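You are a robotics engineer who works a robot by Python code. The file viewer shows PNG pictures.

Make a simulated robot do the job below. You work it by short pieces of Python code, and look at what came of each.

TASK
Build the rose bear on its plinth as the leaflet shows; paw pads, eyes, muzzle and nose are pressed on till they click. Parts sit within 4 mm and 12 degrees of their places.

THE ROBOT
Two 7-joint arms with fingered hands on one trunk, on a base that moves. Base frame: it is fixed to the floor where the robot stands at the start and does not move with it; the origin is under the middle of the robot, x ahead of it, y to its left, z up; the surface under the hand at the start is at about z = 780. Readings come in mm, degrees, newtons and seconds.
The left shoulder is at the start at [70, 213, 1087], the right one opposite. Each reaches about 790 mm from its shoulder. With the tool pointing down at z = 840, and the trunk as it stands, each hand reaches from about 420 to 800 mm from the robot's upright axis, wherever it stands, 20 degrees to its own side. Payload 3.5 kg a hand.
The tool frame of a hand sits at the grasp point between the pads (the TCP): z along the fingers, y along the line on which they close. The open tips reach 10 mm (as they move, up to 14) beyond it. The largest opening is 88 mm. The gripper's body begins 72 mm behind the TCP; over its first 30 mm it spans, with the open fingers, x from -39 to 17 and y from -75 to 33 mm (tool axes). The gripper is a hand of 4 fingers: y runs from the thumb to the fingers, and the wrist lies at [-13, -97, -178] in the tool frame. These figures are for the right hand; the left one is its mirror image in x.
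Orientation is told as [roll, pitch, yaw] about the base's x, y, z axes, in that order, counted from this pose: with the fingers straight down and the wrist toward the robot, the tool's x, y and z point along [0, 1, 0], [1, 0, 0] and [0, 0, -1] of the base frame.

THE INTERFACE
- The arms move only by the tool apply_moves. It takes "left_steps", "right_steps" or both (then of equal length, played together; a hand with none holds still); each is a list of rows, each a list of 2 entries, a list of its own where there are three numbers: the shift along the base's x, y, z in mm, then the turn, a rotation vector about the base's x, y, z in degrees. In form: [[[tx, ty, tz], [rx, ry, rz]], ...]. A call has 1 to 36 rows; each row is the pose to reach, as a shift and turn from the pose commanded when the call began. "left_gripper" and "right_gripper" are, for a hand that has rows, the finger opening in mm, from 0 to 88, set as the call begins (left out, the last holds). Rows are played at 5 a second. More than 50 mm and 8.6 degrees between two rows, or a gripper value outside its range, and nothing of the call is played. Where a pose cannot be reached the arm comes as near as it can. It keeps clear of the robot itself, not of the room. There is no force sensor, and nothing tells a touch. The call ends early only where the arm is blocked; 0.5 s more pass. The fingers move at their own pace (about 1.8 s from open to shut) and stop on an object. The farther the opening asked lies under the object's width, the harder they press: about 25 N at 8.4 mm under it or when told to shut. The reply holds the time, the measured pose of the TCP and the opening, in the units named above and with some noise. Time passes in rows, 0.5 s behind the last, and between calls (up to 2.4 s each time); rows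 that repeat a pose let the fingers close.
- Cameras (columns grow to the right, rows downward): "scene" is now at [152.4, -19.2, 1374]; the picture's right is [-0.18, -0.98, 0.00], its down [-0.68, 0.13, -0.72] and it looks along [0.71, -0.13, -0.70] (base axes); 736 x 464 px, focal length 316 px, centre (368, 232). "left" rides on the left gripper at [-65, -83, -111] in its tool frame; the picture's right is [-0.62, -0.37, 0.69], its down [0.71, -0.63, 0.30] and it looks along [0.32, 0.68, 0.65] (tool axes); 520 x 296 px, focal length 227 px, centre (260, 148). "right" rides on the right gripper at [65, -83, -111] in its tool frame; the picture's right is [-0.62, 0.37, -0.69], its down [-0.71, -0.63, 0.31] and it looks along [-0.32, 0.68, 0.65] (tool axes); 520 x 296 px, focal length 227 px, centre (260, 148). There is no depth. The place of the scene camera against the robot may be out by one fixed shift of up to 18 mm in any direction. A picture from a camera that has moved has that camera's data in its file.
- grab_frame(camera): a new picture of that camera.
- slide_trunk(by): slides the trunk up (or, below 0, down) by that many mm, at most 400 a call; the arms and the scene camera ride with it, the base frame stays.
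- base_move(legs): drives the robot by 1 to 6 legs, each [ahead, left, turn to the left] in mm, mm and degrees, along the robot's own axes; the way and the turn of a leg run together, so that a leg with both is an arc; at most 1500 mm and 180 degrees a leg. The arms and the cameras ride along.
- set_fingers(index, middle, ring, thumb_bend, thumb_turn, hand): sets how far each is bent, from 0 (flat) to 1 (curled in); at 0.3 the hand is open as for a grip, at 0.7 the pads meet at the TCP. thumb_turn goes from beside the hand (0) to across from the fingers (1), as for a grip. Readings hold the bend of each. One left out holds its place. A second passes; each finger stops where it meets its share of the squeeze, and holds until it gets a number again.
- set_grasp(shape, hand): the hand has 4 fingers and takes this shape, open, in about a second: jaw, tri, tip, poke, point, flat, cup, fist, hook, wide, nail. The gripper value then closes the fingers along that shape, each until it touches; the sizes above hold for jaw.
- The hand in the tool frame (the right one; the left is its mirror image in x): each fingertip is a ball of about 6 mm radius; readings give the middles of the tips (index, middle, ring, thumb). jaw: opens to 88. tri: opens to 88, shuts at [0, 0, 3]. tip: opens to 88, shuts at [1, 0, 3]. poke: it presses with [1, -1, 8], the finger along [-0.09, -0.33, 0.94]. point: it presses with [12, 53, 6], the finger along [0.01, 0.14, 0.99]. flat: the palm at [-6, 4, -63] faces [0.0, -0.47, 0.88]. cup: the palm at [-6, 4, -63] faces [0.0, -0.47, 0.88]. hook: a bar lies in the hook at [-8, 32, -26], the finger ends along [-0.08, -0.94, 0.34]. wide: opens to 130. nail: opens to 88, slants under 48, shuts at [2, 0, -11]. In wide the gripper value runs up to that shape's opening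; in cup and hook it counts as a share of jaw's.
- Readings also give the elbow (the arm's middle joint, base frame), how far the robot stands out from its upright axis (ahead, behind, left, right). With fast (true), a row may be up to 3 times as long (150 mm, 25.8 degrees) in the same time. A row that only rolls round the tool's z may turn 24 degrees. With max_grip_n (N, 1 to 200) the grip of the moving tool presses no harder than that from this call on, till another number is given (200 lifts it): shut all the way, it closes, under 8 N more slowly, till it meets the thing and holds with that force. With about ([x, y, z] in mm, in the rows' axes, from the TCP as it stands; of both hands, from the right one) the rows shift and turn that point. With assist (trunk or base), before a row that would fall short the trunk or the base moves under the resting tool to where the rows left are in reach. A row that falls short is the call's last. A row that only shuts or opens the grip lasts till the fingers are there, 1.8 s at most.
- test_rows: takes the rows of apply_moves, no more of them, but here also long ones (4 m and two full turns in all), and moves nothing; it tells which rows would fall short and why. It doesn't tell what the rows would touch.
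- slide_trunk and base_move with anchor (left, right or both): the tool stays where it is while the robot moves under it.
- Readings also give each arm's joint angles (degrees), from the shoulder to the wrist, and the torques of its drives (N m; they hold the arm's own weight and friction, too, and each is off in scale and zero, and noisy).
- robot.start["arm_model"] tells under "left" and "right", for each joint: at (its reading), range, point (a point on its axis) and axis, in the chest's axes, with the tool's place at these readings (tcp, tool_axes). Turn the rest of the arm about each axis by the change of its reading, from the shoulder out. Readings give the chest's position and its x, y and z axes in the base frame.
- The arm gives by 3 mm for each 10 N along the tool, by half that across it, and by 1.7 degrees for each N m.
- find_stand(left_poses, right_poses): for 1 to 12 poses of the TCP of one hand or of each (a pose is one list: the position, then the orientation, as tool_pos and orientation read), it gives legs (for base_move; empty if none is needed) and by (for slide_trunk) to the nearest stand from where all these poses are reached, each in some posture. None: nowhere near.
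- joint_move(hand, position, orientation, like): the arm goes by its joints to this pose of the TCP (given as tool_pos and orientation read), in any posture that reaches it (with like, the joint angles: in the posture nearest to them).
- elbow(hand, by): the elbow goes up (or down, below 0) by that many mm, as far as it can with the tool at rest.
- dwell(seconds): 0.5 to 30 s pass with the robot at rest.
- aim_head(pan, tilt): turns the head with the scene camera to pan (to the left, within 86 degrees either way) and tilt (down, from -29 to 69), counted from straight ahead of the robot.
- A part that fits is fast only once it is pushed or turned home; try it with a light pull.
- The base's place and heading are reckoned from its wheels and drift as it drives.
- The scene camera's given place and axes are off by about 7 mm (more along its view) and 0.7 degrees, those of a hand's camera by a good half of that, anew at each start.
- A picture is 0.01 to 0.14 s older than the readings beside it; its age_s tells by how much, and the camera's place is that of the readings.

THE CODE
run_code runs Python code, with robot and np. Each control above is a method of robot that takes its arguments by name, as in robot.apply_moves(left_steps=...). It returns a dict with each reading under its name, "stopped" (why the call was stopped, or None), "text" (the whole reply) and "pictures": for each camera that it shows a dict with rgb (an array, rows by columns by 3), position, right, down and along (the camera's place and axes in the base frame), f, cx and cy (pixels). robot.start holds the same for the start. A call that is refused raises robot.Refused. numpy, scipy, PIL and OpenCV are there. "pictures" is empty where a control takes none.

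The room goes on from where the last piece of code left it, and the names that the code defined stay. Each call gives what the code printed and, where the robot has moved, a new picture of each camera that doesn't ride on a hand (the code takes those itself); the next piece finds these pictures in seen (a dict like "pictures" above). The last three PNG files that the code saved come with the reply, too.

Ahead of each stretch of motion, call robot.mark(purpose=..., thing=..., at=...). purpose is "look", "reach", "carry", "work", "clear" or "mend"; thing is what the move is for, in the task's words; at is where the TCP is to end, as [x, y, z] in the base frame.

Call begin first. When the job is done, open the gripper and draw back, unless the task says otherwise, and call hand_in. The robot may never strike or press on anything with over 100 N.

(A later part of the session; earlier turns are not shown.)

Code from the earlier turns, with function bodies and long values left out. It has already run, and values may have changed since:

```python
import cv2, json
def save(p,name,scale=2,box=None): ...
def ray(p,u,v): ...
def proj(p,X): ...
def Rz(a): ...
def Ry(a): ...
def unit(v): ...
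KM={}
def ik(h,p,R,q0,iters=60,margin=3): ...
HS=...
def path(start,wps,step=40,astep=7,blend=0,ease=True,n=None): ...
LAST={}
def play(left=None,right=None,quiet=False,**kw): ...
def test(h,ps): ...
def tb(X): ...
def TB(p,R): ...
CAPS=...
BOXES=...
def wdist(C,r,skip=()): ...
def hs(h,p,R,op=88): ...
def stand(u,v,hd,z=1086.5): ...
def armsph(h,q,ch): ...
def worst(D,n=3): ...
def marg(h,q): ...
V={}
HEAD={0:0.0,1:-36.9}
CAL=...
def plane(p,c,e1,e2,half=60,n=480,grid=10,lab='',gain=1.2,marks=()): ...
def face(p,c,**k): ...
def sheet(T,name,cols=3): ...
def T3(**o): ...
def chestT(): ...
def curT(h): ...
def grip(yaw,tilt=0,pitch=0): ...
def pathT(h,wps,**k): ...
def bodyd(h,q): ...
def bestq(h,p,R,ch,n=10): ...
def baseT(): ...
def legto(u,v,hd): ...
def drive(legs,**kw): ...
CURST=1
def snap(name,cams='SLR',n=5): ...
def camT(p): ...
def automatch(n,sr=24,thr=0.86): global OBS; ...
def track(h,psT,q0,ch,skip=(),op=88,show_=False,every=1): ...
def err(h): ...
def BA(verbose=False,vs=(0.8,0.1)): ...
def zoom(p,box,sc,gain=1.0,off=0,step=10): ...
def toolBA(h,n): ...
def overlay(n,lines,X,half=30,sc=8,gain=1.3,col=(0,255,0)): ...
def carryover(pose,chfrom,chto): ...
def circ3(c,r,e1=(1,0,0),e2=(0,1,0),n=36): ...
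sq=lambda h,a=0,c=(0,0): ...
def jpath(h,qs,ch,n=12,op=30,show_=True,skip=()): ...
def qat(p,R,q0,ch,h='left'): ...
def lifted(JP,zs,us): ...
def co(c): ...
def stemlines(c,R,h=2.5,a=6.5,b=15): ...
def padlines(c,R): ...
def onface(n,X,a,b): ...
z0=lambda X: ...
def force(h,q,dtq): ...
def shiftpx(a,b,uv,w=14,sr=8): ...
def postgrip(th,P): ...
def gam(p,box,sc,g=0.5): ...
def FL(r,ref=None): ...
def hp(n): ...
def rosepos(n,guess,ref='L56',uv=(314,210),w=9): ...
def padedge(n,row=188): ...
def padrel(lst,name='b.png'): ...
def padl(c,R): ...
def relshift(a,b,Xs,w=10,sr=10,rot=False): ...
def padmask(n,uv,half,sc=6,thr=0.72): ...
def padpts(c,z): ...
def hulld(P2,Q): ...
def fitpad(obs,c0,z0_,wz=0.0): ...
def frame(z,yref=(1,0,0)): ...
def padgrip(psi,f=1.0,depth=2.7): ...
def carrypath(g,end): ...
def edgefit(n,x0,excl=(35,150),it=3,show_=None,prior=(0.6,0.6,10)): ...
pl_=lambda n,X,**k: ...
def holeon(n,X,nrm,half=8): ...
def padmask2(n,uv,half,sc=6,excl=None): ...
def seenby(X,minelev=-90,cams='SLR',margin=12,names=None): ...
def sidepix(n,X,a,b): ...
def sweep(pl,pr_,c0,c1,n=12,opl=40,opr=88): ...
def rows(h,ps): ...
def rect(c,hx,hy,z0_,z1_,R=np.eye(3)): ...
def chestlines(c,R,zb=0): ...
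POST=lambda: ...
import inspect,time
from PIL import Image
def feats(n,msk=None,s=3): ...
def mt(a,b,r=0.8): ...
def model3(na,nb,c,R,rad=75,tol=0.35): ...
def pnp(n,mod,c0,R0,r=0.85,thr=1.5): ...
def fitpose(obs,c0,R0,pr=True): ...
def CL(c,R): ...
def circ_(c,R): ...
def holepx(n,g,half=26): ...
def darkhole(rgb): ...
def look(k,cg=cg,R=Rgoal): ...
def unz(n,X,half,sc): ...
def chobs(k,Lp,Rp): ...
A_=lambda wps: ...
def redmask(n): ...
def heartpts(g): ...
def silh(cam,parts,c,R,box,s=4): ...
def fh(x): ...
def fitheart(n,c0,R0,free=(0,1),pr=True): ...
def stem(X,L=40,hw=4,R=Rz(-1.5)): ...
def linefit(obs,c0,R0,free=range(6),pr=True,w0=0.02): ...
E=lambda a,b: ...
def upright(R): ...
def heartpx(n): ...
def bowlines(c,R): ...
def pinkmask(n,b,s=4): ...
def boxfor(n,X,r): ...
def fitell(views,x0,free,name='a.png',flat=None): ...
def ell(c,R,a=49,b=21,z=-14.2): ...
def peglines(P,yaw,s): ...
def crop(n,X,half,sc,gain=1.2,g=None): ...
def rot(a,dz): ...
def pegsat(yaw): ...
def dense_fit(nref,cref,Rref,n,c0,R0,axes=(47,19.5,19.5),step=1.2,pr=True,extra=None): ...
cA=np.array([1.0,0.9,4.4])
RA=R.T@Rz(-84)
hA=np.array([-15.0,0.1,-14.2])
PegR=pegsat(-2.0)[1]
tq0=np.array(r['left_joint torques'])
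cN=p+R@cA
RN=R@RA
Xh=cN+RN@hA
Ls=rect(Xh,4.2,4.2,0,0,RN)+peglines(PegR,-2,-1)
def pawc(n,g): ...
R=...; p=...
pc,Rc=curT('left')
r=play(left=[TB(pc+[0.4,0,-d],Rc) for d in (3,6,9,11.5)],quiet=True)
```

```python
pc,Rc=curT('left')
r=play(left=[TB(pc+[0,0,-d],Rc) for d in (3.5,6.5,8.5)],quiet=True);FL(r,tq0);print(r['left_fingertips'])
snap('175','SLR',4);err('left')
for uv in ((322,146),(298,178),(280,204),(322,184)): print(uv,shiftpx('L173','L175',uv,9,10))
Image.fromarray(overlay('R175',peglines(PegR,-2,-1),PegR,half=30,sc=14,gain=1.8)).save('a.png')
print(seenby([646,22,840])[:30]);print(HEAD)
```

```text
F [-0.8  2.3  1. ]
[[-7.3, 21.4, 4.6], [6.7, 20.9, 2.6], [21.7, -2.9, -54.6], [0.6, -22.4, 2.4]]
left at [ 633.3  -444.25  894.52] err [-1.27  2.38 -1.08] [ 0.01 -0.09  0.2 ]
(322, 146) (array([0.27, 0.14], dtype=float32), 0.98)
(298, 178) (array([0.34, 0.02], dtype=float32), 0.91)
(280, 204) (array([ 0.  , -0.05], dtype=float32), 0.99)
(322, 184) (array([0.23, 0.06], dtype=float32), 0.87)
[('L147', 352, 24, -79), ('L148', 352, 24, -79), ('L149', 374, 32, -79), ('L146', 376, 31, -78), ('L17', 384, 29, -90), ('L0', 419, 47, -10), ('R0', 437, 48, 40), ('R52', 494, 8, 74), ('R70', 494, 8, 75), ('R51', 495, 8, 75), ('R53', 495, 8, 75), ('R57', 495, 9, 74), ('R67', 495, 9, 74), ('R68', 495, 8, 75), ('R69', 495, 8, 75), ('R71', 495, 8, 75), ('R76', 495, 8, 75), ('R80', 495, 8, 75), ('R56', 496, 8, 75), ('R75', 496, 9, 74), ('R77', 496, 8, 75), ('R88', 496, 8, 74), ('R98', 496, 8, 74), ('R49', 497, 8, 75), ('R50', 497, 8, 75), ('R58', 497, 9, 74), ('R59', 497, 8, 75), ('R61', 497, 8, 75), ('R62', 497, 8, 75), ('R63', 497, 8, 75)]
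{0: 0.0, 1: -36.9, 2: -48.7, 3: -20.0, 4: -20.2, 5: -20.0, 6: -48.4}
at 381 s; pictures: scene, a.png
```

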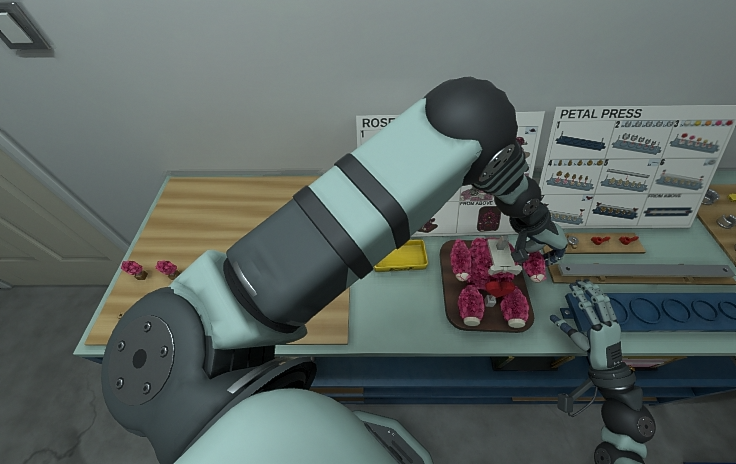

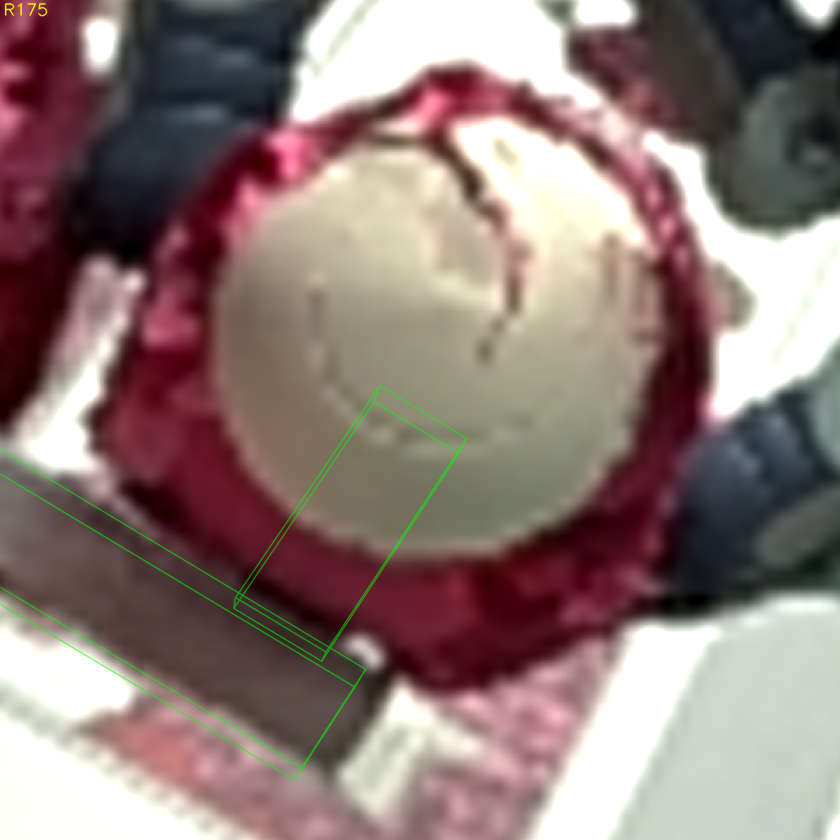

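```python
Xd=np.array([646,22,835.])
print([x for x in seenby(Xd,cams='LS')][:25]);print(seenby(Xd+[0,0,0],margin=-60,cams='L')[:12])
T=[face(V[n],Xd,half=66,n=528,gain=1.5,lab=n) for n in ('L147','L146','L17','L0','R0','S169')]
sheet(T,'a.png',3)
```

```text
[('L148', 354, 25, -79), ('L147', 355, 25, -79), ('L149', 377, 32, -79), ('L146', 379, 32, -78), ('L17', 387, 29, -90), ('L0', 423, 48, -10), ('S6', 647, 54, 20), ('S5', 663, 52, 31), ('S4', 680, 48, 34), ('S89', 693, 46, 11), ('S93', 693, 46, 11), ('S88', 695, 46, 11), ('S10', 732, 59, 20), ('S130', 732, 59, 20), ('S131', 732, 59, 20), ('S132', 732, 59, 20), ('S146', 732, 59, 20), ('S154', 732, 59, 20), ('S161', 732, 59, 20), ('S162', 732, 59, 20), ('S11', 733, 59, 20), ('S12', 733, 59, 20), ('S13', 733, 59, 20), ('S17', 733, 59, 20), ('S30', 733, 59, 20)]
[('L154', 166, 47, -144), ('L157', 172, 54, -148), ('L18', 354, 14, -89), ('L19', 354, 14, -89), ('L148', 354, 25, -79), ('L147', 355, 25, -79), ('L149', 377, 32, -79), ('L146', 379, 32, -78), ('L17', 387, 29, -90), ('L0', 423, 48, -10), ('L136', 486, 33, 81)]
at 381 s; pictures: a.png
```

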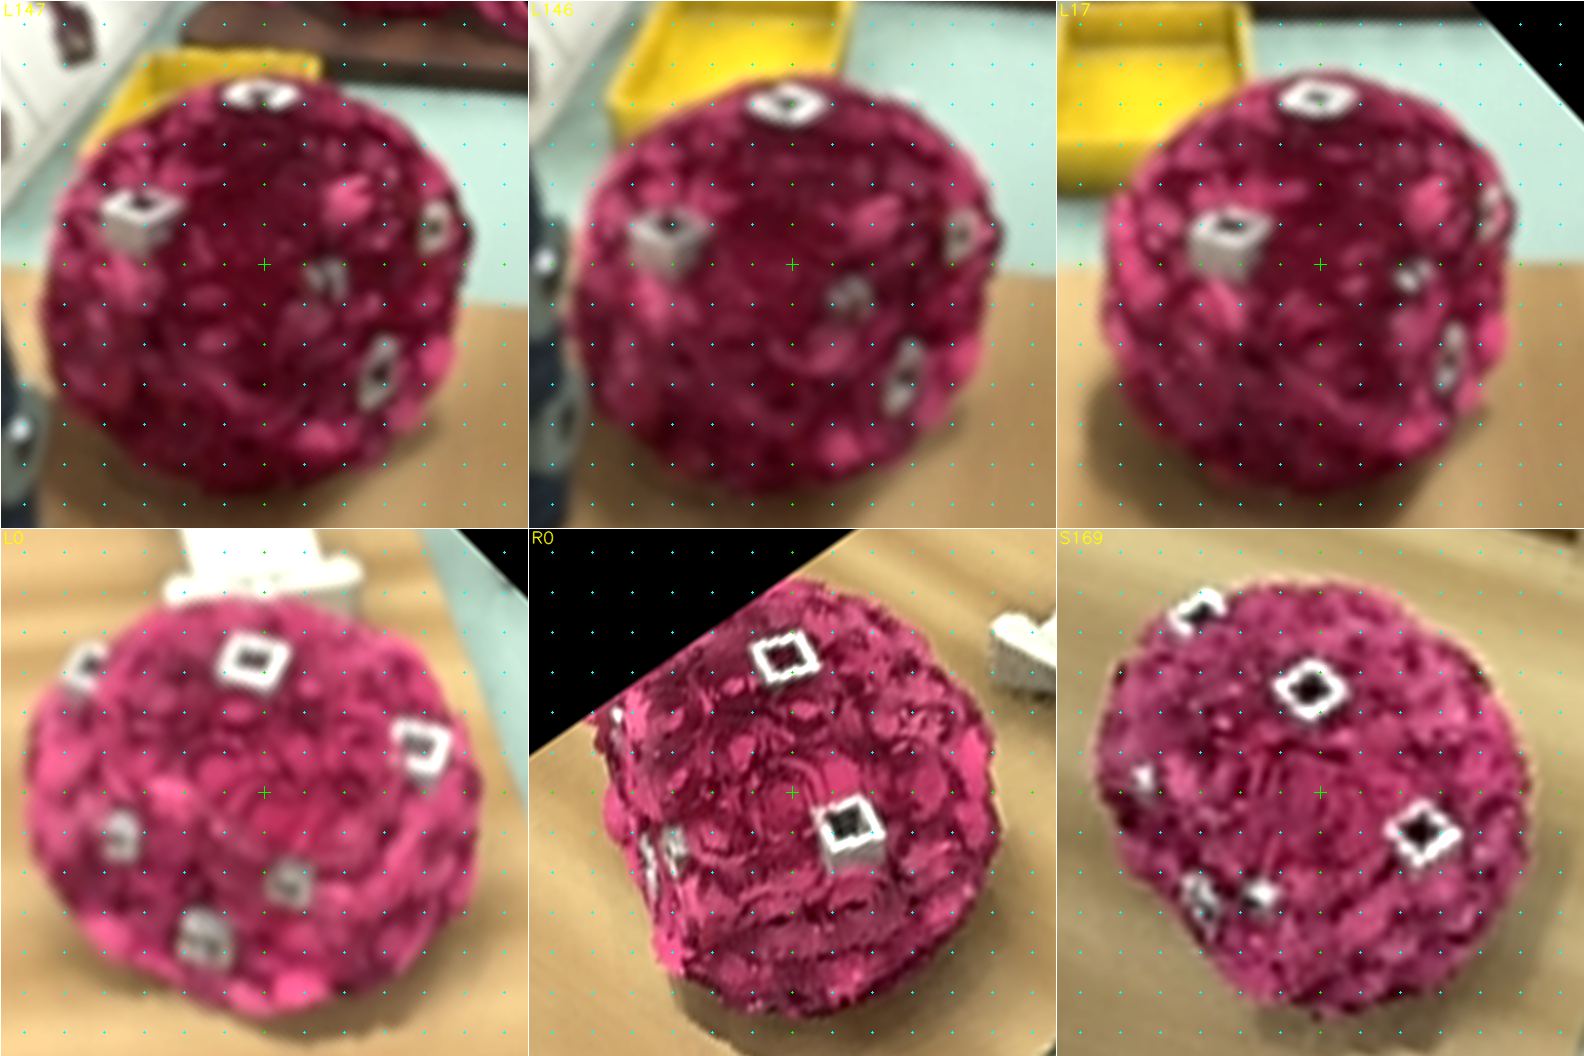

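```python
def facepx(n,c,half,N,x,y):
    cam=camT(V[n]);d=np.asarray(c,float)-cam['position'];e1=unit(np.cross(d,[0,0,1]));e2=unit(np.cross(e1,d));k=2*half/N
    return tuple(proj(cam,np.asarray(c,float)+(x%N-N/2)*k*e1+(N/2-y%N)*k*e2))
F_=lambda n,x,y:facepx(n,Xd,66,528,x,y)
HP={'top':dict(L147=(262,96),L146=(789,104),L17=(1318,98),L0=(253,660),R0=(785,657),S169=(1311,689)),
'earL':dict(L147=(143,205),L146=(669,228),L17=(1230,226),S169=(1200,612)),
'earR':dict(L0=(421,742),R0=(849,823),S169=(1422,831)),
'eyeL':dict(L147=(325,278),L146=(850,298),L17=(1410,275),L0=(121,836),S169=(1143,779)),
'eyeR':dict(L147=(434,226),L146=(960,236),L17=(1490,208),L0=(290,884),R0=(675,847),S169=(1259,896)),
'muz':dict(L147=(380,373),L146=(905,378),L17=(1449,357),L0=(207,938),S169=(1200,899))}
HX={}
for k,o in HP.items():
    HX[k],e=T3(**{n:F_(n,*xy) for n,xy in o.items()});print(k,HX[k].round(1),np.round(e,1))
d=HX['earL']-HX['earR'];yawH=np.degrees(np.arctan2(-d[0],d[1]));d2=HX['eyeL']-HX['eyeR'];print(yawH,np.degrees(np.arctan2(-d2[0],d2[1])))
for k in HX: print(k,(Rz(-yawH)@(HX[k]-[*HX['top'][:2],0])).round(1))
xH=fitell(['L147','L17','L0','R0','S169','L146'],[646,22,835,yawH,52,54,48],(0,1,2,4,5,6),'a.png',flat=789.5)
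```

```text
top [646.3  24.4 880.5] [[-0.5 -0.1]
 [-0.1  0. ]
 [ 0.4  0.2]
 [ 0.1  0. ]
 [-0.   0. ]
 [-0.   0. ]]
earL [666.   61.  866.4] [[-0.6  0.1]
 [-0.3 -0. ]
 [ 0.5  0.2]
 [ 0.   0.3]]
earR [626.4 -11.2 867. ] [[ 0.1  0.2]
 [-0.1 -0.3]
 [ 0.2 -0. ]]
eyeL [625.3  59.6 851.8] [[-0.4 -0.3]
 [ 0.1 -0.1]
 [ 1.4  0.1]
 [-0.6 -0.6]
 [ 0.3 -0.1]]
eyeR [604.8  23.1 849.9] [[-0.5  0.1]
 [-0.6 -0.4]
 [ 0.3  0.8]
 [-0.  -0.3]
 [-0.6  0.3]
 [-0.3  0.3]]
muz [614.5  42.2 819.5] [[-0.7 -0. ]
 [-0.4  0. ]
 [ 0.4  0.1]
 [-0.1  0.5]
 [ 0.2  0.2]]
-28.75311983882064 -29.33139259711478
top [  0.    0.  880.5]
earL [ -0.3  41.5 866.4]
earR [ -0.3 -40.8 867. ]
eyeL [-35.4  20.8 851.8]
eyeR [-35.8 -21.1 849.9]
muz [-36.4   0.3 819.5]
[647.02  24.12 831.28 -28.75  51.04  58.88  50.82]
at 381 s; pictures: a.png
```

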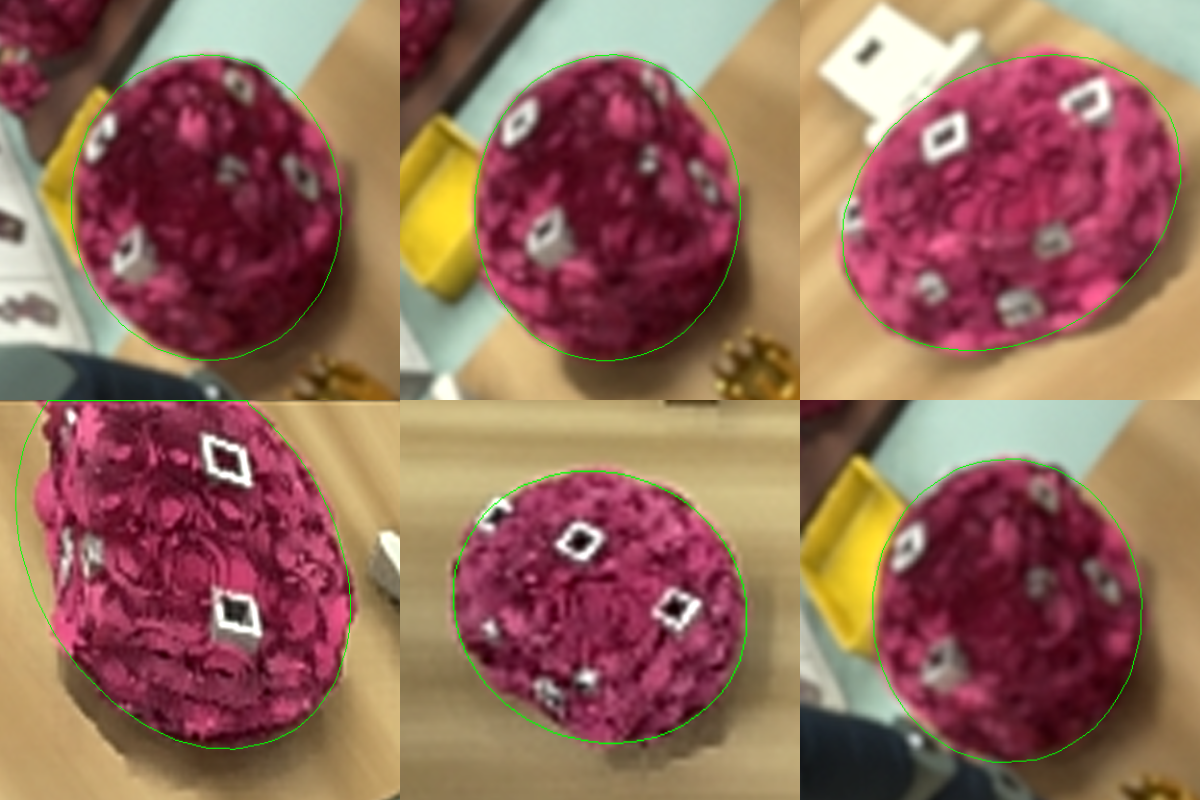

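```python
print(HS)
def toolview(n,h,ln_,x=0,half=75,c=(0,-25),gain=1.4):
    p,R=toolBA(h,ln_);return plane(V[n],p+R@[x,c[0],c[1]],R[:,1],-R[:,2],half=half,n=600,gain=gain,lab=f'{n} {h}')
print([ (n,V[n]['stand']) for n in V if n[0] in 'RL' and n[1:].isdigit() and 7<=int(n[1:])<=16])
T=[toolview('L164','right','R164'),toolview('L150','right','R150'),toolview('R150','right','R150'),toolview('L8','left','L8'),toolview('L9','left','L9'),toolview('L10','left','L10')]
sheet(T,'a.png',3)
```

```text
[[   5.   49.    2.    8.]
 [  -9.   50.    3.    8.]
 [ -23.   50.    0.    8.]
 [   0.  -50.    1.    8.]
 [   5.   53.  -25.   10.]
 [ -23.   53.  -25.   10.]
 [   5.   45.  -55.   14.]
 [ -26.   45.  -55.   14.]
 [ -10.    0.  -85.   33.]
 [ -10.  -40. -100.   38.]
 [   0.  -50.  -30.   12.]
 [   0.  -45.  -65.   16.]
 [ -13.  -64. -134.   45.]
 [ -13.  -97. -178.   50.]
 [  68.  -90. -118.   20.]]
[('L7', 2), ('R7', 2), ('L8', 2), ('L9', 2), ('L10', 2), ('L11', 2), ('R11', 2), ('L12', 2), ('R12', 2), ('L13', 2), ('R13', 2), ('L14', 2), ('R14', 2), ('L15', 2), ('R15', 2), ('L16', 2), ('R16', 2)]
at 381 s; pictures: a.png
```

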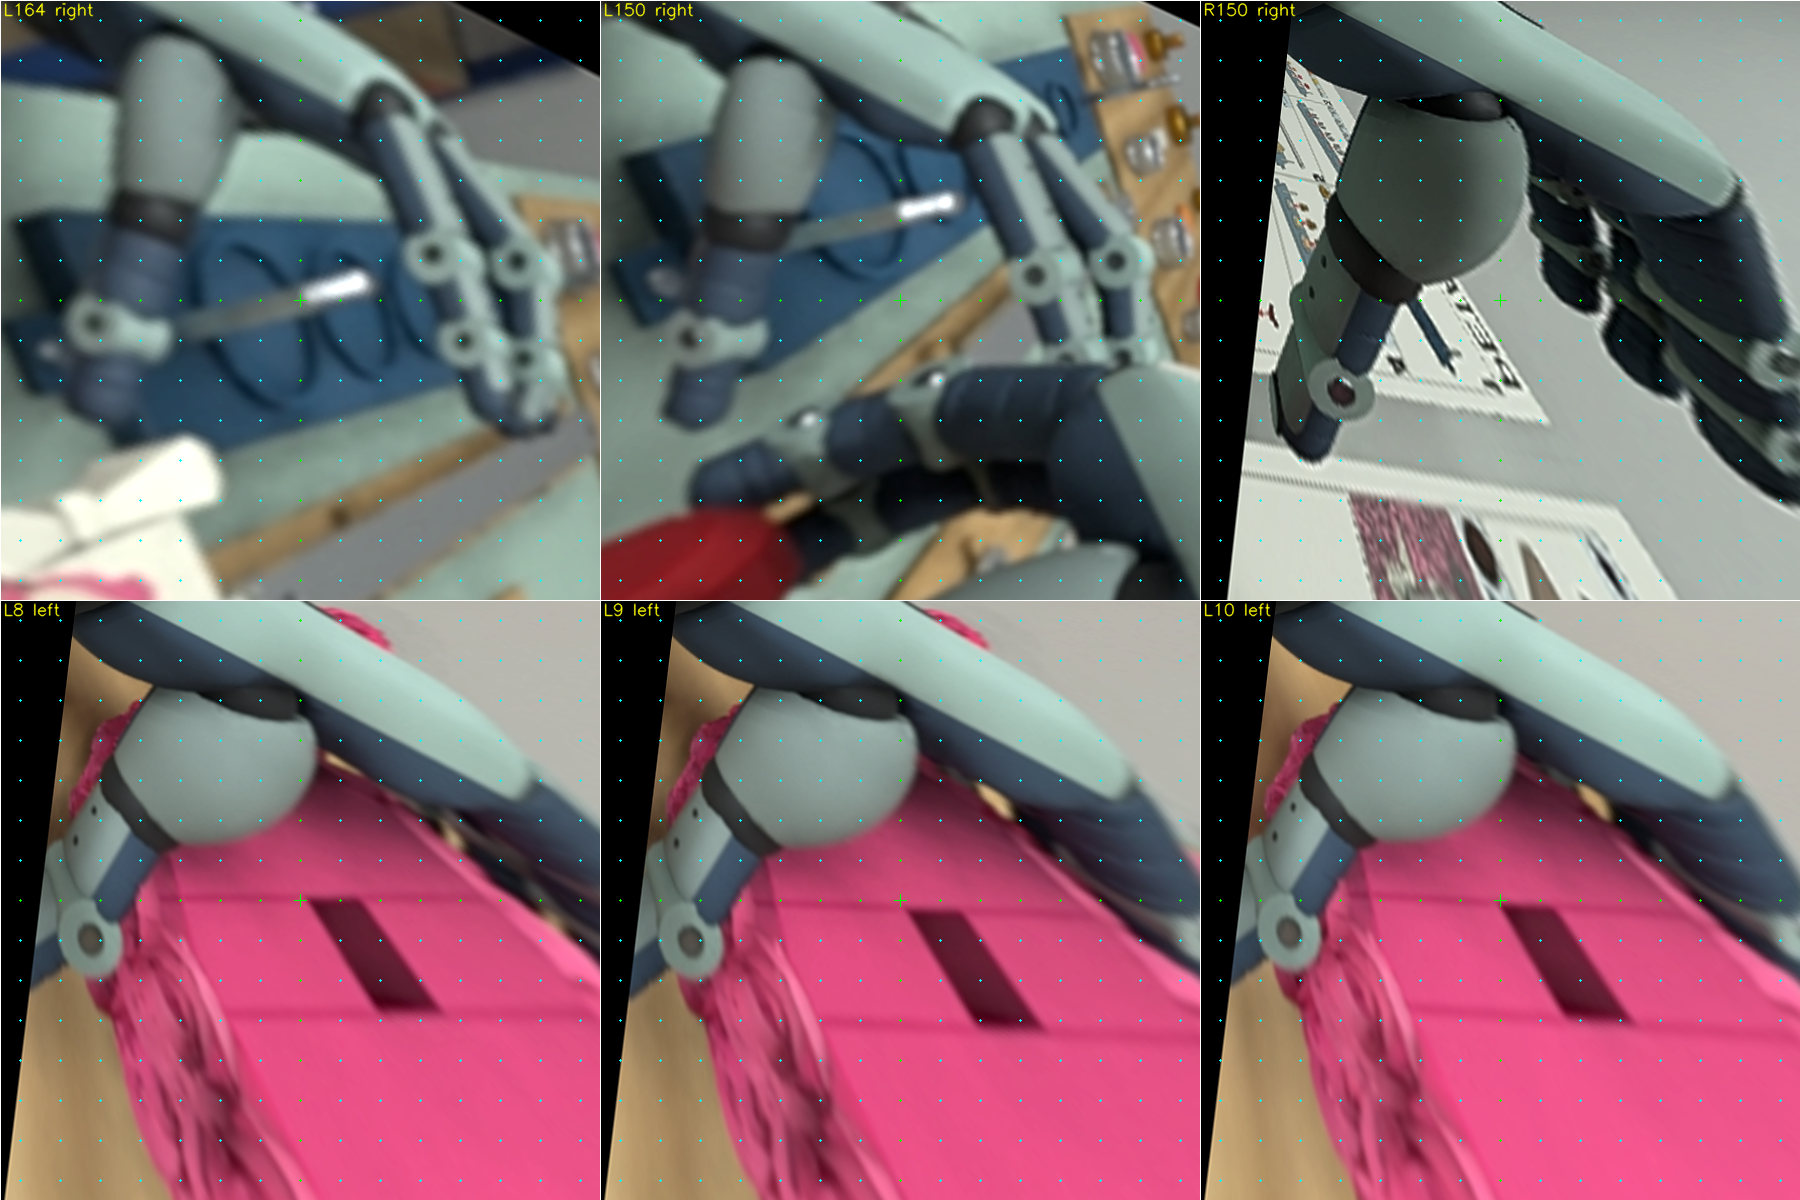

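```python
print(BOXES,baseT(),chestT())
```

```text
{'table': ([470, -1600, 745], [1030, 510, 786]), 'shelf': ([468, -1600, 0], [1030, 510, 745]), 'plinth': ([520, -467, 780], [747, -281, 798]), 'blue': ([515, -1000, 780], [760, -528, 808]), 'tray': ([660, -245, 780], [750, -110, 812]), 'wall': ([1005, -1600, 0], [1100, 900, 2500])} (array([ 169.71,  -73.75, 1187.71]), np.float64(-41.83222336050033)) (array([ 171.28,  -76.49, 1187.7 ]), array([[ 0.75,  0.67,  0.  ],
       [-0.67,  0.75, -0.  ],
       [-0.  ,  0.  ,  1.  ]]))
at 381 s; pictures: none, as the robot has not moved
```

```python
t0=time.time()
Hc=np.array([646.3,24.4,832.]);yawH=-29.0
def headgrip(c,yaw,pitch=20): return np.asarray(c,float)+Rz(yaw)@[2,-4,15.5],grip(yaw,0,pitch)
RP=grip(-90,-90)
POS={'hp':headgrip(Hc,yawH),'hup':headgrip(Hc+[0,-20,110],yawH),'hmid':headgrip([655,-170,1010],-15),'hpl':headgrip([651,-372,1005],-1.5),'hpd':headgrip([651,-372,960],-1.5),
'eye1':(np.array([549,292,806.]),grip(-90)),'nose':(np.array([550,71,806.]),grip(-90)),'insL':(np.array([605,-351,979.]),RP),'insR':(np.array([605,-393,979.]),RP),'insM':(np.array([545,-372,948.]),RP),
'ear1':(np.array([647,438,845.]),grip(0)),'earpl':(np.array([651,-413,1045.]),grip(0)),'ear1b':(np.array([647,438,845.]),grip(-90)),'earplb':(np.array([651,-413,1045.]),grip(-90))}
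def score(st,keys): return {k:round(bestq('left',*POS[k],st,n=6)[0]) for k in keys}
for s_ in [(170,-74,-42,1188),(170,-74,-42,1270),(100,-100,-30,1188),(100,-150,-20,1188),(50,-150,-20,1188),(50,-150,-20,1100),(-20,-133,-13,1100),(100,-250,-10,1188),(50,-250,-10,1150)]:
    print(s_,score(stand(*s_),POS),round(time.time()-t0))
```

```text
(170, -74, -42, 1188) {'hp': 7, 'hup': -99, 'hmid': -99, 'hpl': 6, 'hpd': 7, 'eye1': 33, 'nose': 19, 'insL': 16, 'insR': 18, 'insM': -7, 'ear1': 29, 'earpl': 13, 'ear1b': -99, 'earplb': 44} 1
(170, -74, -42, 1270) {'hp': 23, 'hup': -99, 'hmid': -99, 'hpl': 6, 'hpd': 5, 'eye1': 41, 'nose': 31, 'insL': 22, 'insR': 21, 'insM': 4, 'ear1': 22, 'earpl': 13, 'ear1b': -99, 'earplb': 46} 2
(100, -100, -30, 1188) {'hp': 21, 'hup': 8, 'hmid': 15, 'hpl': 8, 'hpd': 8, 'eye1': 33, 'nose': 33, 'insL': 3, 'insR': 7, 'insM': 12, 'ear1': 41, 'earpl': 3, 'ear1b': -99, 'earplb': 27} 3
(100, -150, -20, 1188) {'hp': 27, 'hup': 15, 'hmid': 18, 'hpl': 7, 'hpd': 6, 'eye1': 29, 'nose': 31, 'insL': 11, 'insR': 14, 'insM': 11, 'ear1': 35, 'earpl': -99, 'ear1b': -99, 'earplb': 24} 3
(50, -150, -20, 1188) {'hp': 37, 'hup': 26, 'hmid': 28, 'hpl': 10, 'hpd': 10, 'eye1': 28, 'nose': 35, 'insL': 25, 'insR': 29, 'insM': 12, 'ear1': 11, 'earpl': -4, 'ear1b': -99, 'earplb': 13} 4
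(50, -150, -20, 1100) {'hp': 29, 'hup': 23, 'hmid': 29, 'hpl': 10, 'hpd': 11, 'eye1': 18, 'nose': 33, 'insL': 29, 'insR': 33, 'insM': 3, 'ear1': 25, 'earpl': -99, 'ear1b': -99, 'earplb': -99} 5
(-20, -133, -13, 1100) {'hp': 49, 'hup': 44, 'hmid': 39, 'hpl': 3, 'hpd': 3, 'eye1': 1, 'nose': 52, 'insL': 30, 'insR': 27, 'insM': 30, 'ear1': -99, 'earpl': -99, 'ear1b': -99, 'earplb': -99} 6
(100, -250, -10, 1188) {'hp': 40, 'hup': 28, 'hmid': 18, 'hpl': 12, 'hpd': 11, 'eye1': -99, 'nose': 25, 'insL': 22, 'insR': 24, 'insM': 5, 'ear1': -99, 'earpl': 9, 'ear1b': -99, 'earplb': 28} 6
(50, -250, -10, 1150) {'hp': 46, 'hup': 36, 'hmid': 29, 'hpl': 16, 'hpd': 16, 'eye1': -99, 'nose': 37, 'insL': 32, 'insR': 38, 'insM': 20, 'ear1': -99, 'earpl': 5, 'ear1b': -99, 'earplb': 16} 7
at 381 s; pictures: none, as the robot has not moved
```

```python
def bq(h,p,R,ch,n=8,seed=0):
    w=ch[1].T@(p+R@np.array([13 if h=='left' else -13,-97,-178.])-ch[0])
    if np.linalg.norm(w-KM[h]['pt'][1])>600: return -99,None
    b=(-99,None);g=np.random.default_rng(seed)
    for i in range(n):
        q0=np.array([g.uniform(20,160),g.uniform(0,110),g.uniform(-90,110),80,g.uniform(-60,60),0,g.uniform(-90,90)])
        q,e1,e2=ik(h,ch[1].T@(p-ch[0]),ch[1].T@R,q0,iters=30)
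        if e1>0.5 or e2>0.3: continue
        C,r=armsph(h,q,ch);D=wdist(C,r);m=min(marg(h,q),bodyd(h,q),D['table']/2,D['shelf']/2,q[3]-18,2*(85-abs(q[5])))
        if m>b[0]: b=(m,q)
    return b
t0=time.time();res=[]
POS['ear1c']=(np.array([647,438,845.]),grip(0,0,25));POS['earplc']=(np.array([651,-413,1045.]),grip(0,0,25));POS['crpl']=(np.array([651,-372,1060.]),grip(-45,0,0))
for u in (40,80,120):
  for v in (-100,-150,-200):
    for hd in (-30,-15,0):
        sc={}
        for z in (1110,1190,1270):
            st=stand(u,v,hd,z)
            o={k:bq('left',*POS[k],st,n=5)[0] for k in ('hp','hmid','hpl','eye1','insR','insM','ear1','earpl','ear1c','earplc')}
            o['R']=max(bq('right',np.array([555,-418,855.]),grip(y,0,30),st,n=4)[0] for y in (20,))
            sc[z]=o
        g_=lambda ks:max((round(min(sc[z][k] for k in ks)),z) for z in sc)
        print(u,v,hd,'head',g_(('hp','hmid','hpl')),'face',g_(('eye1','insR','insM','R')),'ears',g_(('ear1','earpl')),g_(('ear1c','earplc')))
print(time.time()-t0)
```

```text
40 -100 -30 head (12, 1270) face (27, 1190) ears (-99, 1270) (3, 1270)
40 -100 -15 head (3, 1270) face (15, 1190) ears (-99, 1270) (-99, 1270)
40 -100 0 head (-99, 1270) face (3, 1110) ears (-99, 1270) (-99, 1270)
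40 -150 -30 head (16, 1270) face (20, 1190) ears (8, 1110) (11, 1190)
40 -150 -15 head (4, 1110) face (23, 1190) ears (-99, 1270) (3, 1190)
40 -150 0 head (-99, 1270) face (11, 1110) ears (-99, 1270) (-99, 1270)
40 -200 -30 head (21, 1270) face (-11, 1110) ears (-99, 1270) (-99, 1270)
40 -200 -15 head (13, 1110) face (-4, 1110) ears (-99, 1270) (5, 1110)
40 -200 0 head (6, 1270) face (-99, 1270) ears (-99, 1270) (-99, 1270)
80 -100 -30 head (10, 1270) face (25, 1270) ears (3, 1270) (3, 1270)
80 -100 -15 head (5, 1270) face (15, 1190) ears (-99, 1270) (-99, 1270)
80 -100 0 head (-99, 1270) face (4, 1110) ears (-99, 1270) (-99, 1270)
80 -150 -30 head (14, 1110) face (22, 1110) ears (10, 1190) (9, 1110)
80 -150 -15 head (3, 1270) face (25, 1190) ears (-99, 1270) (3, 1190)
80 -150 0 head (-99, 1270) face (11, 1190) ears (-99, 1270) (-99, 1270)
80 -200 -30 head (13, 1270) face (3, 1190) ears (-99, 1270) (14, 1110)
80 -200 -15 head (12, 1110) face (13, 1110) ears (-99, 1270) (4, 1110)
80 -200 0 head (8, 1270) face (6, 1110) ears (-99, 1270) (-99, 1270)
120 -100 -30 head (7, 1190) face (19, 1270) ears (7, 1270) (-99, 1270)
120 -100 -15 head (3, 1270) face (12, 1270) ears (-99, 1270) (-99, 1270)
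120 -100 0 head (-99, 1270) face (3, 1110) ears (-99, 1270) (-99, 1270)
120 -150 -30 head (8, 1270) face (17, 1190) ears (10, 1270) (6, 1110)
120 -150 -15 head (3, 1270) face (18, 1110) ears (-17, 1270) (2, 1270)
120 -150 0 head (-99, 1270) face (10, 1110) ears (-99, 1270) (-99, 1270)
120 -200 -30 head (5, 1270) face (5, 1190) ears (18, 1110) (12, 1110)
120 -200 -15 head (10, 1110) face (9, 1190) ears (6, 1190) (3, 1110)
120 -200 0 head (3, 1270) face (11, 1190) ears (-99, 1270) (-19, 1190)
58.06921696662903
at 381 s; pictures: none, as the robot has not moved
```

```python
CAPS['armR']=([603,-445,890],[661,-445,890],20);CAPS['head']=([646.3,24.4,832],[646.3,24.4,833],56)
NS=(58,-150,-31)
st=stand(*NS,1188)
for k in ('hp','hup','hmid','hpl','hpd','eye1','nose','insL','insR','insM','ear1','earpl','ear1c','earplc'):
    m,q=bq('left',*POS[k],st,n=10);print(k,round(m),None if q is None else q.round())
pc,Rc=curT('left')
pre=[TB(pc,Rc),TB(pc+[0,-0.5,2],Rc)]
Pw=np.array([670,-230,1005.]);Rw=grip(-58,0,8)
wps=[(pc+[0,-3,58],Rc),(pc+[5,45,108],Rc),(Pw,Rw)]
pT=path((pc+[0,-0.5,2],Rc),A_(wps),step=40,astep=7,blend=0.5);ps=[TB(*x) for x in pT]
print(test('left',pre+ps)[:40]);q,m=track('left',pT,LAST['left_joint angles'],chestT(),skip=('armR',),op=42,show_=True)
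c0=baseT();c0=(c0[0][0],c0[0][1],c0[1]);qr=np.array(LAST['right_joint angles'])
for s in np.linspace(0,1,5):
    st_=stand(*(np.array(c0)*(1-s)+np.array(NS)*s),1188);qr,m=track('right',[curT('right')],qr,st_);pl=carryover((Pw,Rw),stand(*c0,1188),st_)
    print(qr.round(),m,pl[0].round(),worst(wdist(*hs('left',*pl,42)),1))
print(legto(*NS))
```

```text
hp 33 [129.  64. -29. 111. -49.  24. -79.]
hup 20 [142.  37. -49. 124. -58.  25. -64.]
hmid 17 [124.  56.  56. 127.  67.  45. -10.]
hpl 15 [125.  -8.  37.  87.  63.  12.  29.]
hpd 15 [118.  -8.  36.  84.  64.  17.  31.]
eye1 25 [ 143.   90.  -41.   47.  -29.  -72. -120.]
nose 44 [ 126.   58.  -35.   96.  -38.  -29. -110.]
insL 29 [ 27.  26. 115. 110. -55.  34. 103.]
insR 29 [ 28.  17. 118. 103. -53.  33. 101.]
insM 23 [ 18.  16. 114. 108. -61.  25.  92.]
ear1 13 [126.  97.  -1.  31.   0. -41. -72.]
earpl 13 [123. -10.  36.  62.  58. -20.  12.]
ear1c 24 [122. 115.  27.  42.  -8. -33. -91.]
earplc 11 [120. -12.  43.  74.  73.  14.  24.]
every row is in reach
left fingertips at
0 [ 635. -448.  918.] [118.  -5.   7.  78. -20. -10. -33.] 0.0 [('chest', 15), ('collar', 16)] [('post', 93)] 155
1 [ 635. -444.  952.] [122.   1.  17.  82. -10. -14. -40.] 0.0 [('collar', 28), ('post', 29)] [('post', 127)] 166
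2 [ 637. -424.  980.] [126.   9.  25.  88.  -1. -15. -47.] 0.0 [('post', 26), ('collar', 40)] [('post', 159)] 179
3 [ 641. -397.  999.] [128.  19.  33.  94.  10. -13. -52.] 0.0 [('post', 35), ('collar', 54)] [('post', 184)] 195
4 [ 646. -365. 1004.] [128.  29.  41. 102.  21.  -6. -56.] 0.0 [('post', 41), ('collar', 59)] [('post', 199)] 217
5 [ 652. -333. 1004.] [125.  40.  49. 110.  31.   3. -56.] 0.1 [('post', 41), ('collar', 59)] [('post', 215)] 235
6 [ 658. -300. 1004.] [126.  47.  50. 117.  36.  10. -54.] 0.0 [('post', 57), ('collar', 70)] [('post', 234)] 245
7 [ 663. -267. 1005.] [127.  55.  52. 123.  41.  16. -51.] 0.0 [('post', 83), ('armL', 88)] [('armL', 246)] 253
8 [ 668. -241. 1005.] [127.  61.  54. 128.  45.  20. -48.] 0.0 [('armL', 93), ('post', 107)] [('armL', 256)] 259
9 [ 670. -230. 1005.] [127.  63.  53. 130.  46.  22. -47.] 0.0 [('armL', 97), ('brk', 117)] [('armL', 261)] 260
[ 41.  29.  87.  61. -61. -40. -93.] [ -0.  23.  32.  79. 181.] [ 670. -230. 1005.] [('armL', 97)]
[  37.   29.   97.   65.  -51.  -40. -103.] [ -0.  33.  32.  79. 177.] [ 649. -225. 1005.] [('armL', 98)]
[  36.   28.  100.   66.  -47.  -39. -107.] [ -0.  37.  32.  79. 172.] [ 627. -220. 1005.] [('armL', 101)]
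[  36.   26.  101.   65.  -48.  -36. -108.] [ -0.  36.  32.  79. 167.] [ 603. -215. 1005.] [('armL', 103)]
[  36.   24.  102.   63.  -48.  -35. -110.] [ -0.  36.  32.  79. 162.] [ 579. -209. 1005.] [('armL', 107)]
[-44.7, -127.9, 10.83]
at 381 s; pictures: scene
```

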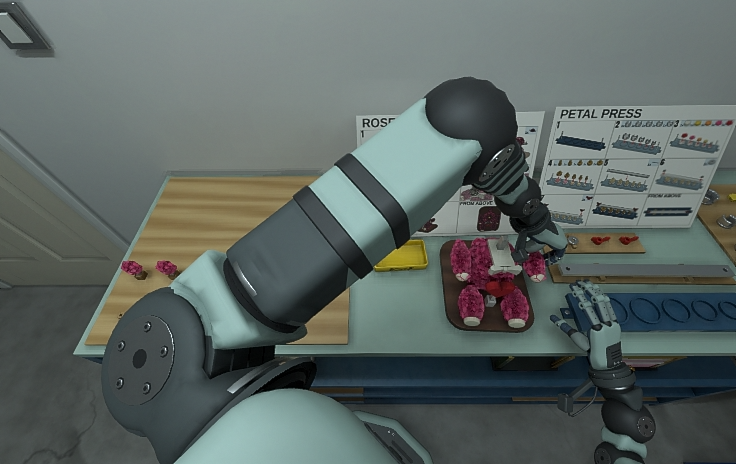

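```python
robot.mark(purpose='clear',thing='second arm',at=tb(Pw).round().tolist())
r=play(left=pre+ps,left_gripper=42)
snap('176','SLR',4)
robot.mark(purpose='reach',thing='head',at=tb(POS['hp'][0]).round().tolist())
r=drive([legto(*NS)],anchor='right')
r=robot.aim_head(pan=25,tilt=44);LAST.update(r)
snap('177','SLR',6)
for n in ('S177','R177','L177'): automatch(n,sr=40)
BA();print(baseT(),CURST,CAL['stand'][CURST])
for n in ('S177','R177','L177'): automatch(n)
BA();print(baseT(),CURST,CAL['stand'][CURST],curT('left')[0],curT('right')[0])
save(V['R177'],'a.png',3)
```

```text
left pos [ 637.7 -307.7 1004. ] rpy [0.1, -7.9, -64.5] err [-0.1  -0.91 -1.  ] [ 0.13 -0.05  0.16] open 42.2 
  q [149.6, 1.2, -18.0, 130.5, -30.1, 19.9, -29.3] elb [491.6, -122.3, 1428.1] tq [9.73, -1.56, -0.82, -2.8, -0.5, 0.39, 0.1]
  t 384.8 chest [161.3, -94.0, 1187.6] base [160.3, -89.3, -48.4]
left pos [ 549.  -280.9 1004.2] rpy [0.0, -7.8, -54.1] err [ 1.66 -0.64 -0.24] [ 0.02 -0.03  0.01] open 42.2 
  q [149.5, 1.2, -17.9, 130.5, -30.0, 20.0, -29.2] elb [370.5, -126.9, 1429.5] tq [10.41, -0.84, -0.89, -2.29, -0.55, 0.46, 0.04]
right pos [ 475.2 -531.7  899.2] rpy [24.3, -76.9, -11.5] err [ 1.01 -0.2  -1.98] [ 0.05 -0.    0.45] open 86.1 
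  q [45.2, 21.5, 79.0, 53.1, -67.8, -24.0, -92.5] elb [68.9, -553.5, 983.0] tq [10.91, 0.95, 3.36, 2.11, -1.33, 0.14, -0.04]
  t 388.4 chest [39.6, -159.7, 1188.1] base [39.5, -160.3, -37.8]
[613.0, 265.0, 334.0, 364.0]
S177 183 182 shift px [-0.36 -0.22]
R177 46 37 shift px [-1.17 -0.84]
L177 102 82 shift px [0. 1.]
(array([  57.66, -152.66, 1188.11]), np.float64(-31.146559955557333)) 7 [ 1.2  -1.96 -0.07]
S177 183 182 shift px [ 0. -0.]
R177 43 36 shift px [-0.01  0.  ]
L177 101 81 shift px [ 0.   -0.01]
(array([  57.75, -152.28, 1188.11]), np.float64(-31.169099391395154)) 7 [ 1.32 -1.81 -0.09] [ 578.44 -214.04 1004.44] [ 535.61 -472.19  901.18]
at 390 s; pictures: scene, a.png
```

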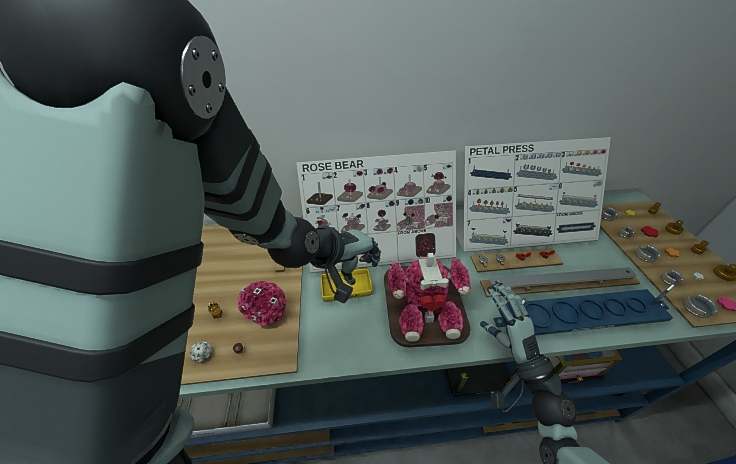

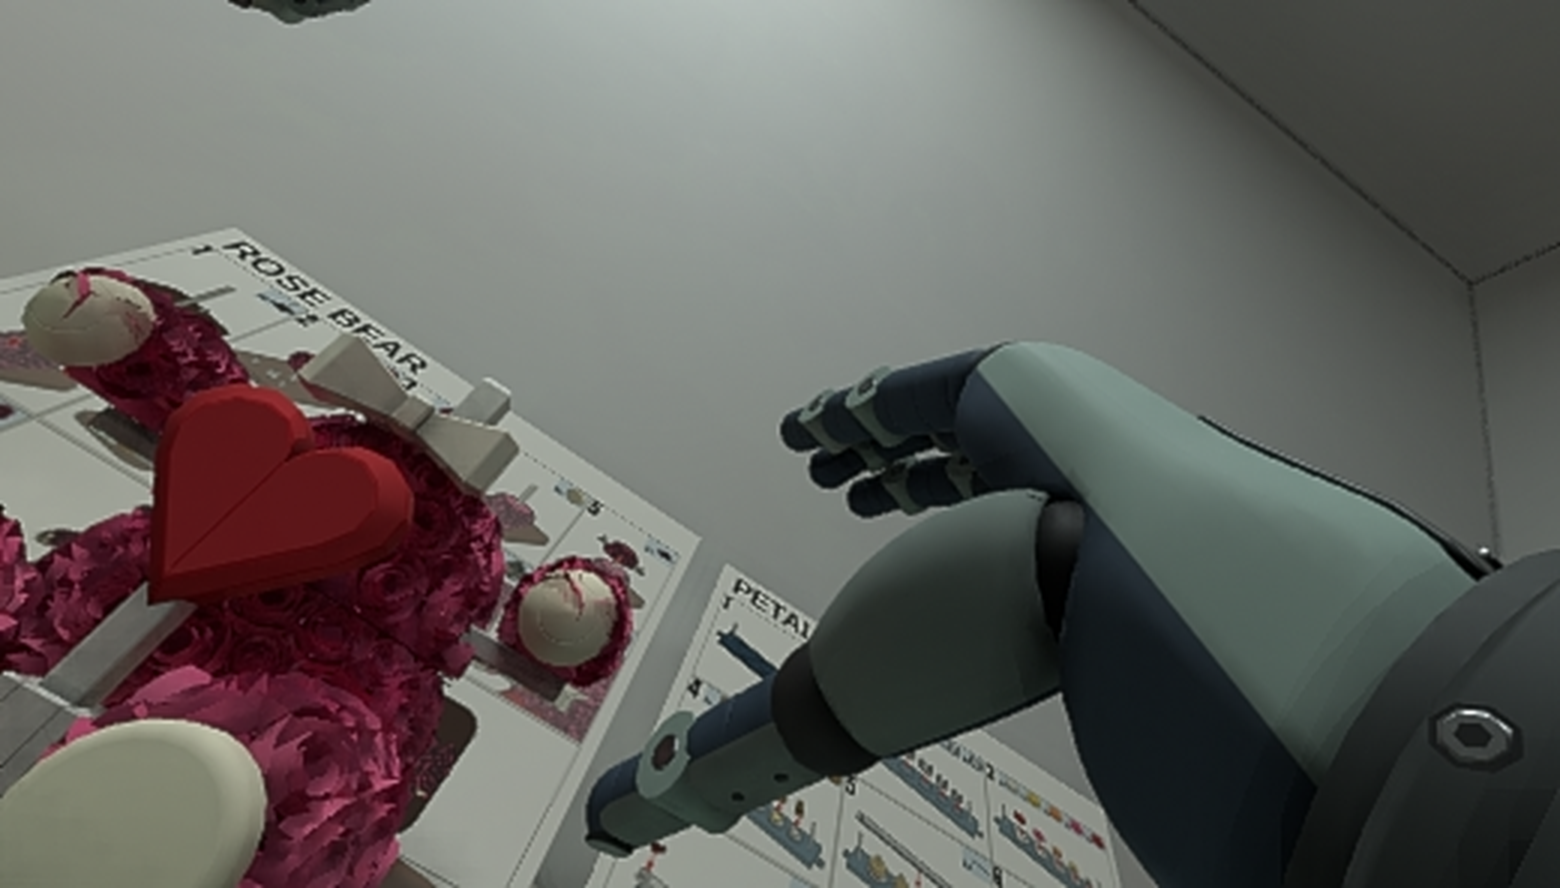

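```python
Gd,Rd=headgrip(Hc,yawH)
wps=[([630,-60,975],grip(-35,0,18)),(Gd+[0,0,62],Rd)]
pT=path(curT('left'),A_(wps),step=40,astep=7,blend=0.8);ps=[TB(*x) for x in pT]
t=test('left',ps+[TB(Gd,Rd)]);print(t[:200]);assert t.startswith('every')
print(track('left',pT,LAST['left_joint angles'],chestT(),op=104,show_=True,every=3)[1])
robot.mark(purpose='reach',thing='head',at=tb(Gd).round().tolist())
r=robot.set_grasp(shape='wide',hand='left');LAST.update(r)
r=play(left=ps,left_gripper=104);print(r['left_fingertips'])
snap('178','SL',6);automatch('S178');automatch('L178');BA()
HM_={'top':(0,0,48.5),'earL':(0,41.1,34.7),'earR':(0,-41.1,34.7),'eyeL':(-35.8,21,19),'eyeR':(-35.8,-21,19),'muz':(-36.2,0,-12.5)}
def headlines(c,R):
    L=[]
    for k,P in HM_.items():
        P=np.array(P,float)
        if k in('top','earL','earR'): L+=rect(c+R@P,6.8,6.8,0,0,R)+rect(c+R@P,3.2,3.2,0,0,R)
        else: L+=rect(c+R@P,3,3,0,0,R@Ry(90))
    return L
Image.fromarray(overlay('L178',headlines(Hc,Rz(yawH)),Hc+[0,0,10],half=95,sc=5,gain=1.5)).save('a.png')
```

```text
every row is in reach
left fingertips at the last pose, as now bent (base frame): [[660.0, -78.0, 853.0], [668.0, -66.0, 854.0], [637.0, -27.0, 889.0], [622.0, -42.0, 835.0]]
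0 [ 584. -196. 1001.] [151.  13. -14. 131. -21.  21. -35.] 0.0 [('armL', 103), ('brk', 123)] [('head', 273)] 141
3 [617. -98. 982.] [147.  24. -35. 131. -42.  25. -55.] 0.0 [('head', 111), ('armL', 165)] [('head', 220)] 191
6 [640. -11. 935.] [143.  43. -43. 123. -52.  25. -69.] 0.0 [('head', 33), ('front', 109)] [('head', 171)] 242
8 [646.  20. 910.] [140.  50. -44. 118. -54.  24. -71.] 0.0 [('head', 12), ('front', 82)] [('head', 155)] 251
[ -0.  12.  12. 155. 141.]
left pos [642.4 -56.  910. ] rpy [0.3, -20.0, -35.8] err [ 0.11 -0.04  0.5 ] [ 0.23 -0.16  0.12] open 104.2 
  q [140.1, 49.7, -44.2, 118.6, -54.6, 24.2, -71.9] elb [474.2, 77.0, 1306.8] tq [6.28, -9.16, 0.54, -0.51, -1.04, 0.23, 0.09]
  t 393.4 chest [40.2, -159.1, 1187.7] base [39.6, -160.2, -37.8]
[[-5.0, 56.5, -2.2], [9.5, 57.2, -1.1], [23.3, 58.0, -5.1], [0.4, -58.6, -2.7]]
S178 213 213 shift px [ 0.34 -0.46]
L178 80 73 shift px [ 0.14 -0.31]
at 393 s; pictures: scene, a.png
```

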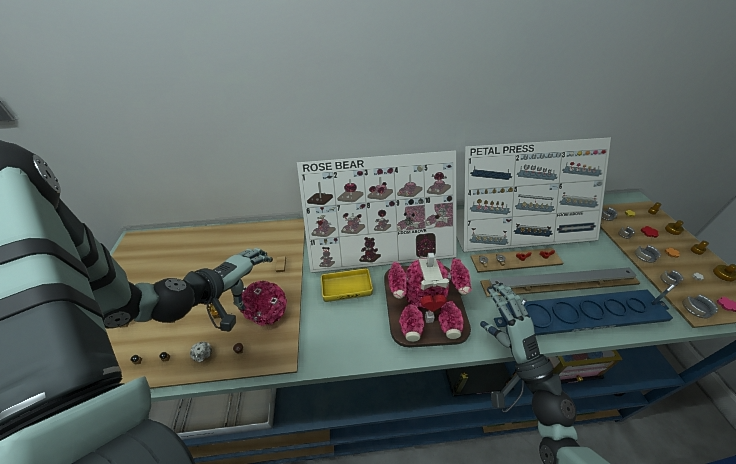

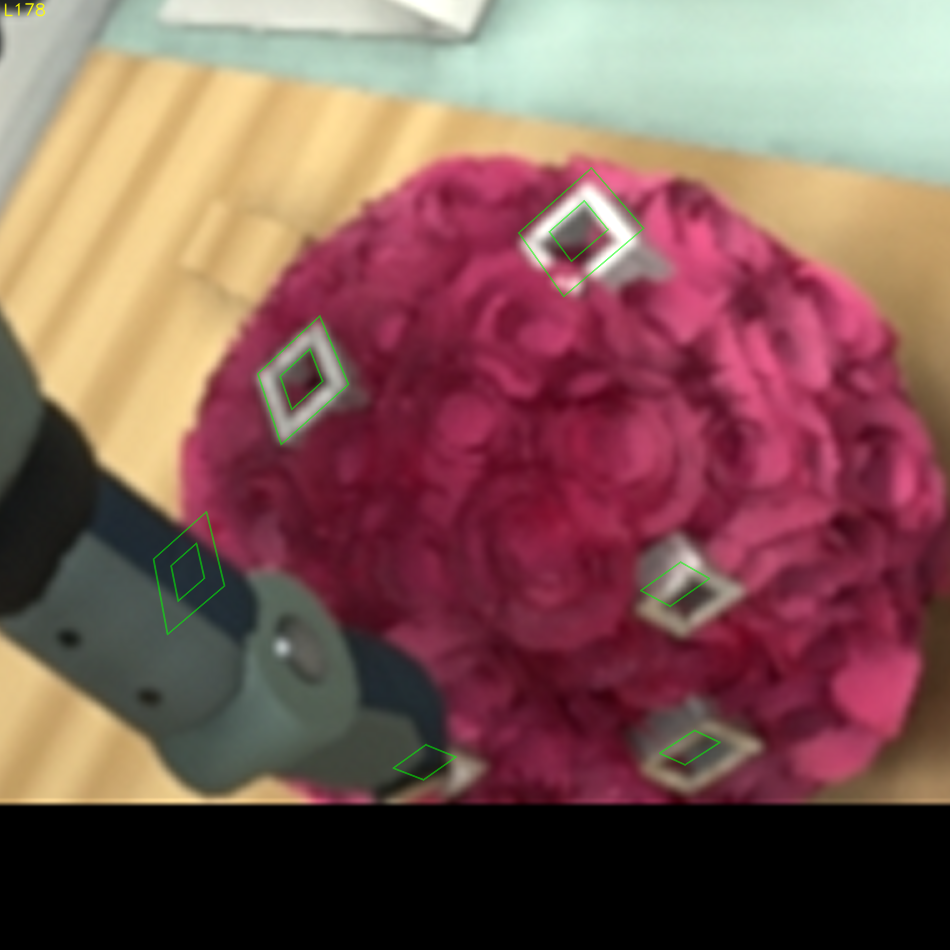

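```python
p,R=toolBA('left','L178');e=p-curT('left')[0];print(e)
Gd=Hc+Rz(yawH)@[6.5,-1.5,21]-e*0.7
r=play(left=pathT('left',[(Gd,Rd)],step=18))
snap('179','SL',6);automatch('S179');automatch('L179');BA()
p,R=toolBA('left','L179');print(Rz(-yawH)@(p-Hc))
Image.fromarray(overlay('L179',headlines(Hc,Rz(yawH)),Hc+[0,0,20],half=140,sc=3.5,gain=1.5)).save('a.png')
Image.fromarray(zoom(V['S179'],(190,240,310,340),8,1.4)).save('b.png')
```

```text
[ 0.49 -0.31  0.22]
left pos [646.9 -56.3 853.7] rpy [0.2, -20.1, -35.9] err [0.34 0.22 0.85] [ 0.09 -0.19 -0.08] open 104.2 
  q [127.5, 59.1, -30.8, 110.7, -52.3, 25.2, -76.1] elb [484.0, 94.8, 1251.0] tq [6.95, -7.23, 0.8, -0.43, -1.13, 0.2, 0.07]
  t 394.7 chest [40.5, -158.9, 1187.7] base [39.6, -160.2, -37.8]
S179 213 212 shift px [ 0.32 -0.44]
L179 47 46 shift px [ 0.18 -0.19]
[ 6.68 -2.09 21.34]
at 395 s; pictures: scene, a.png, b.png
```

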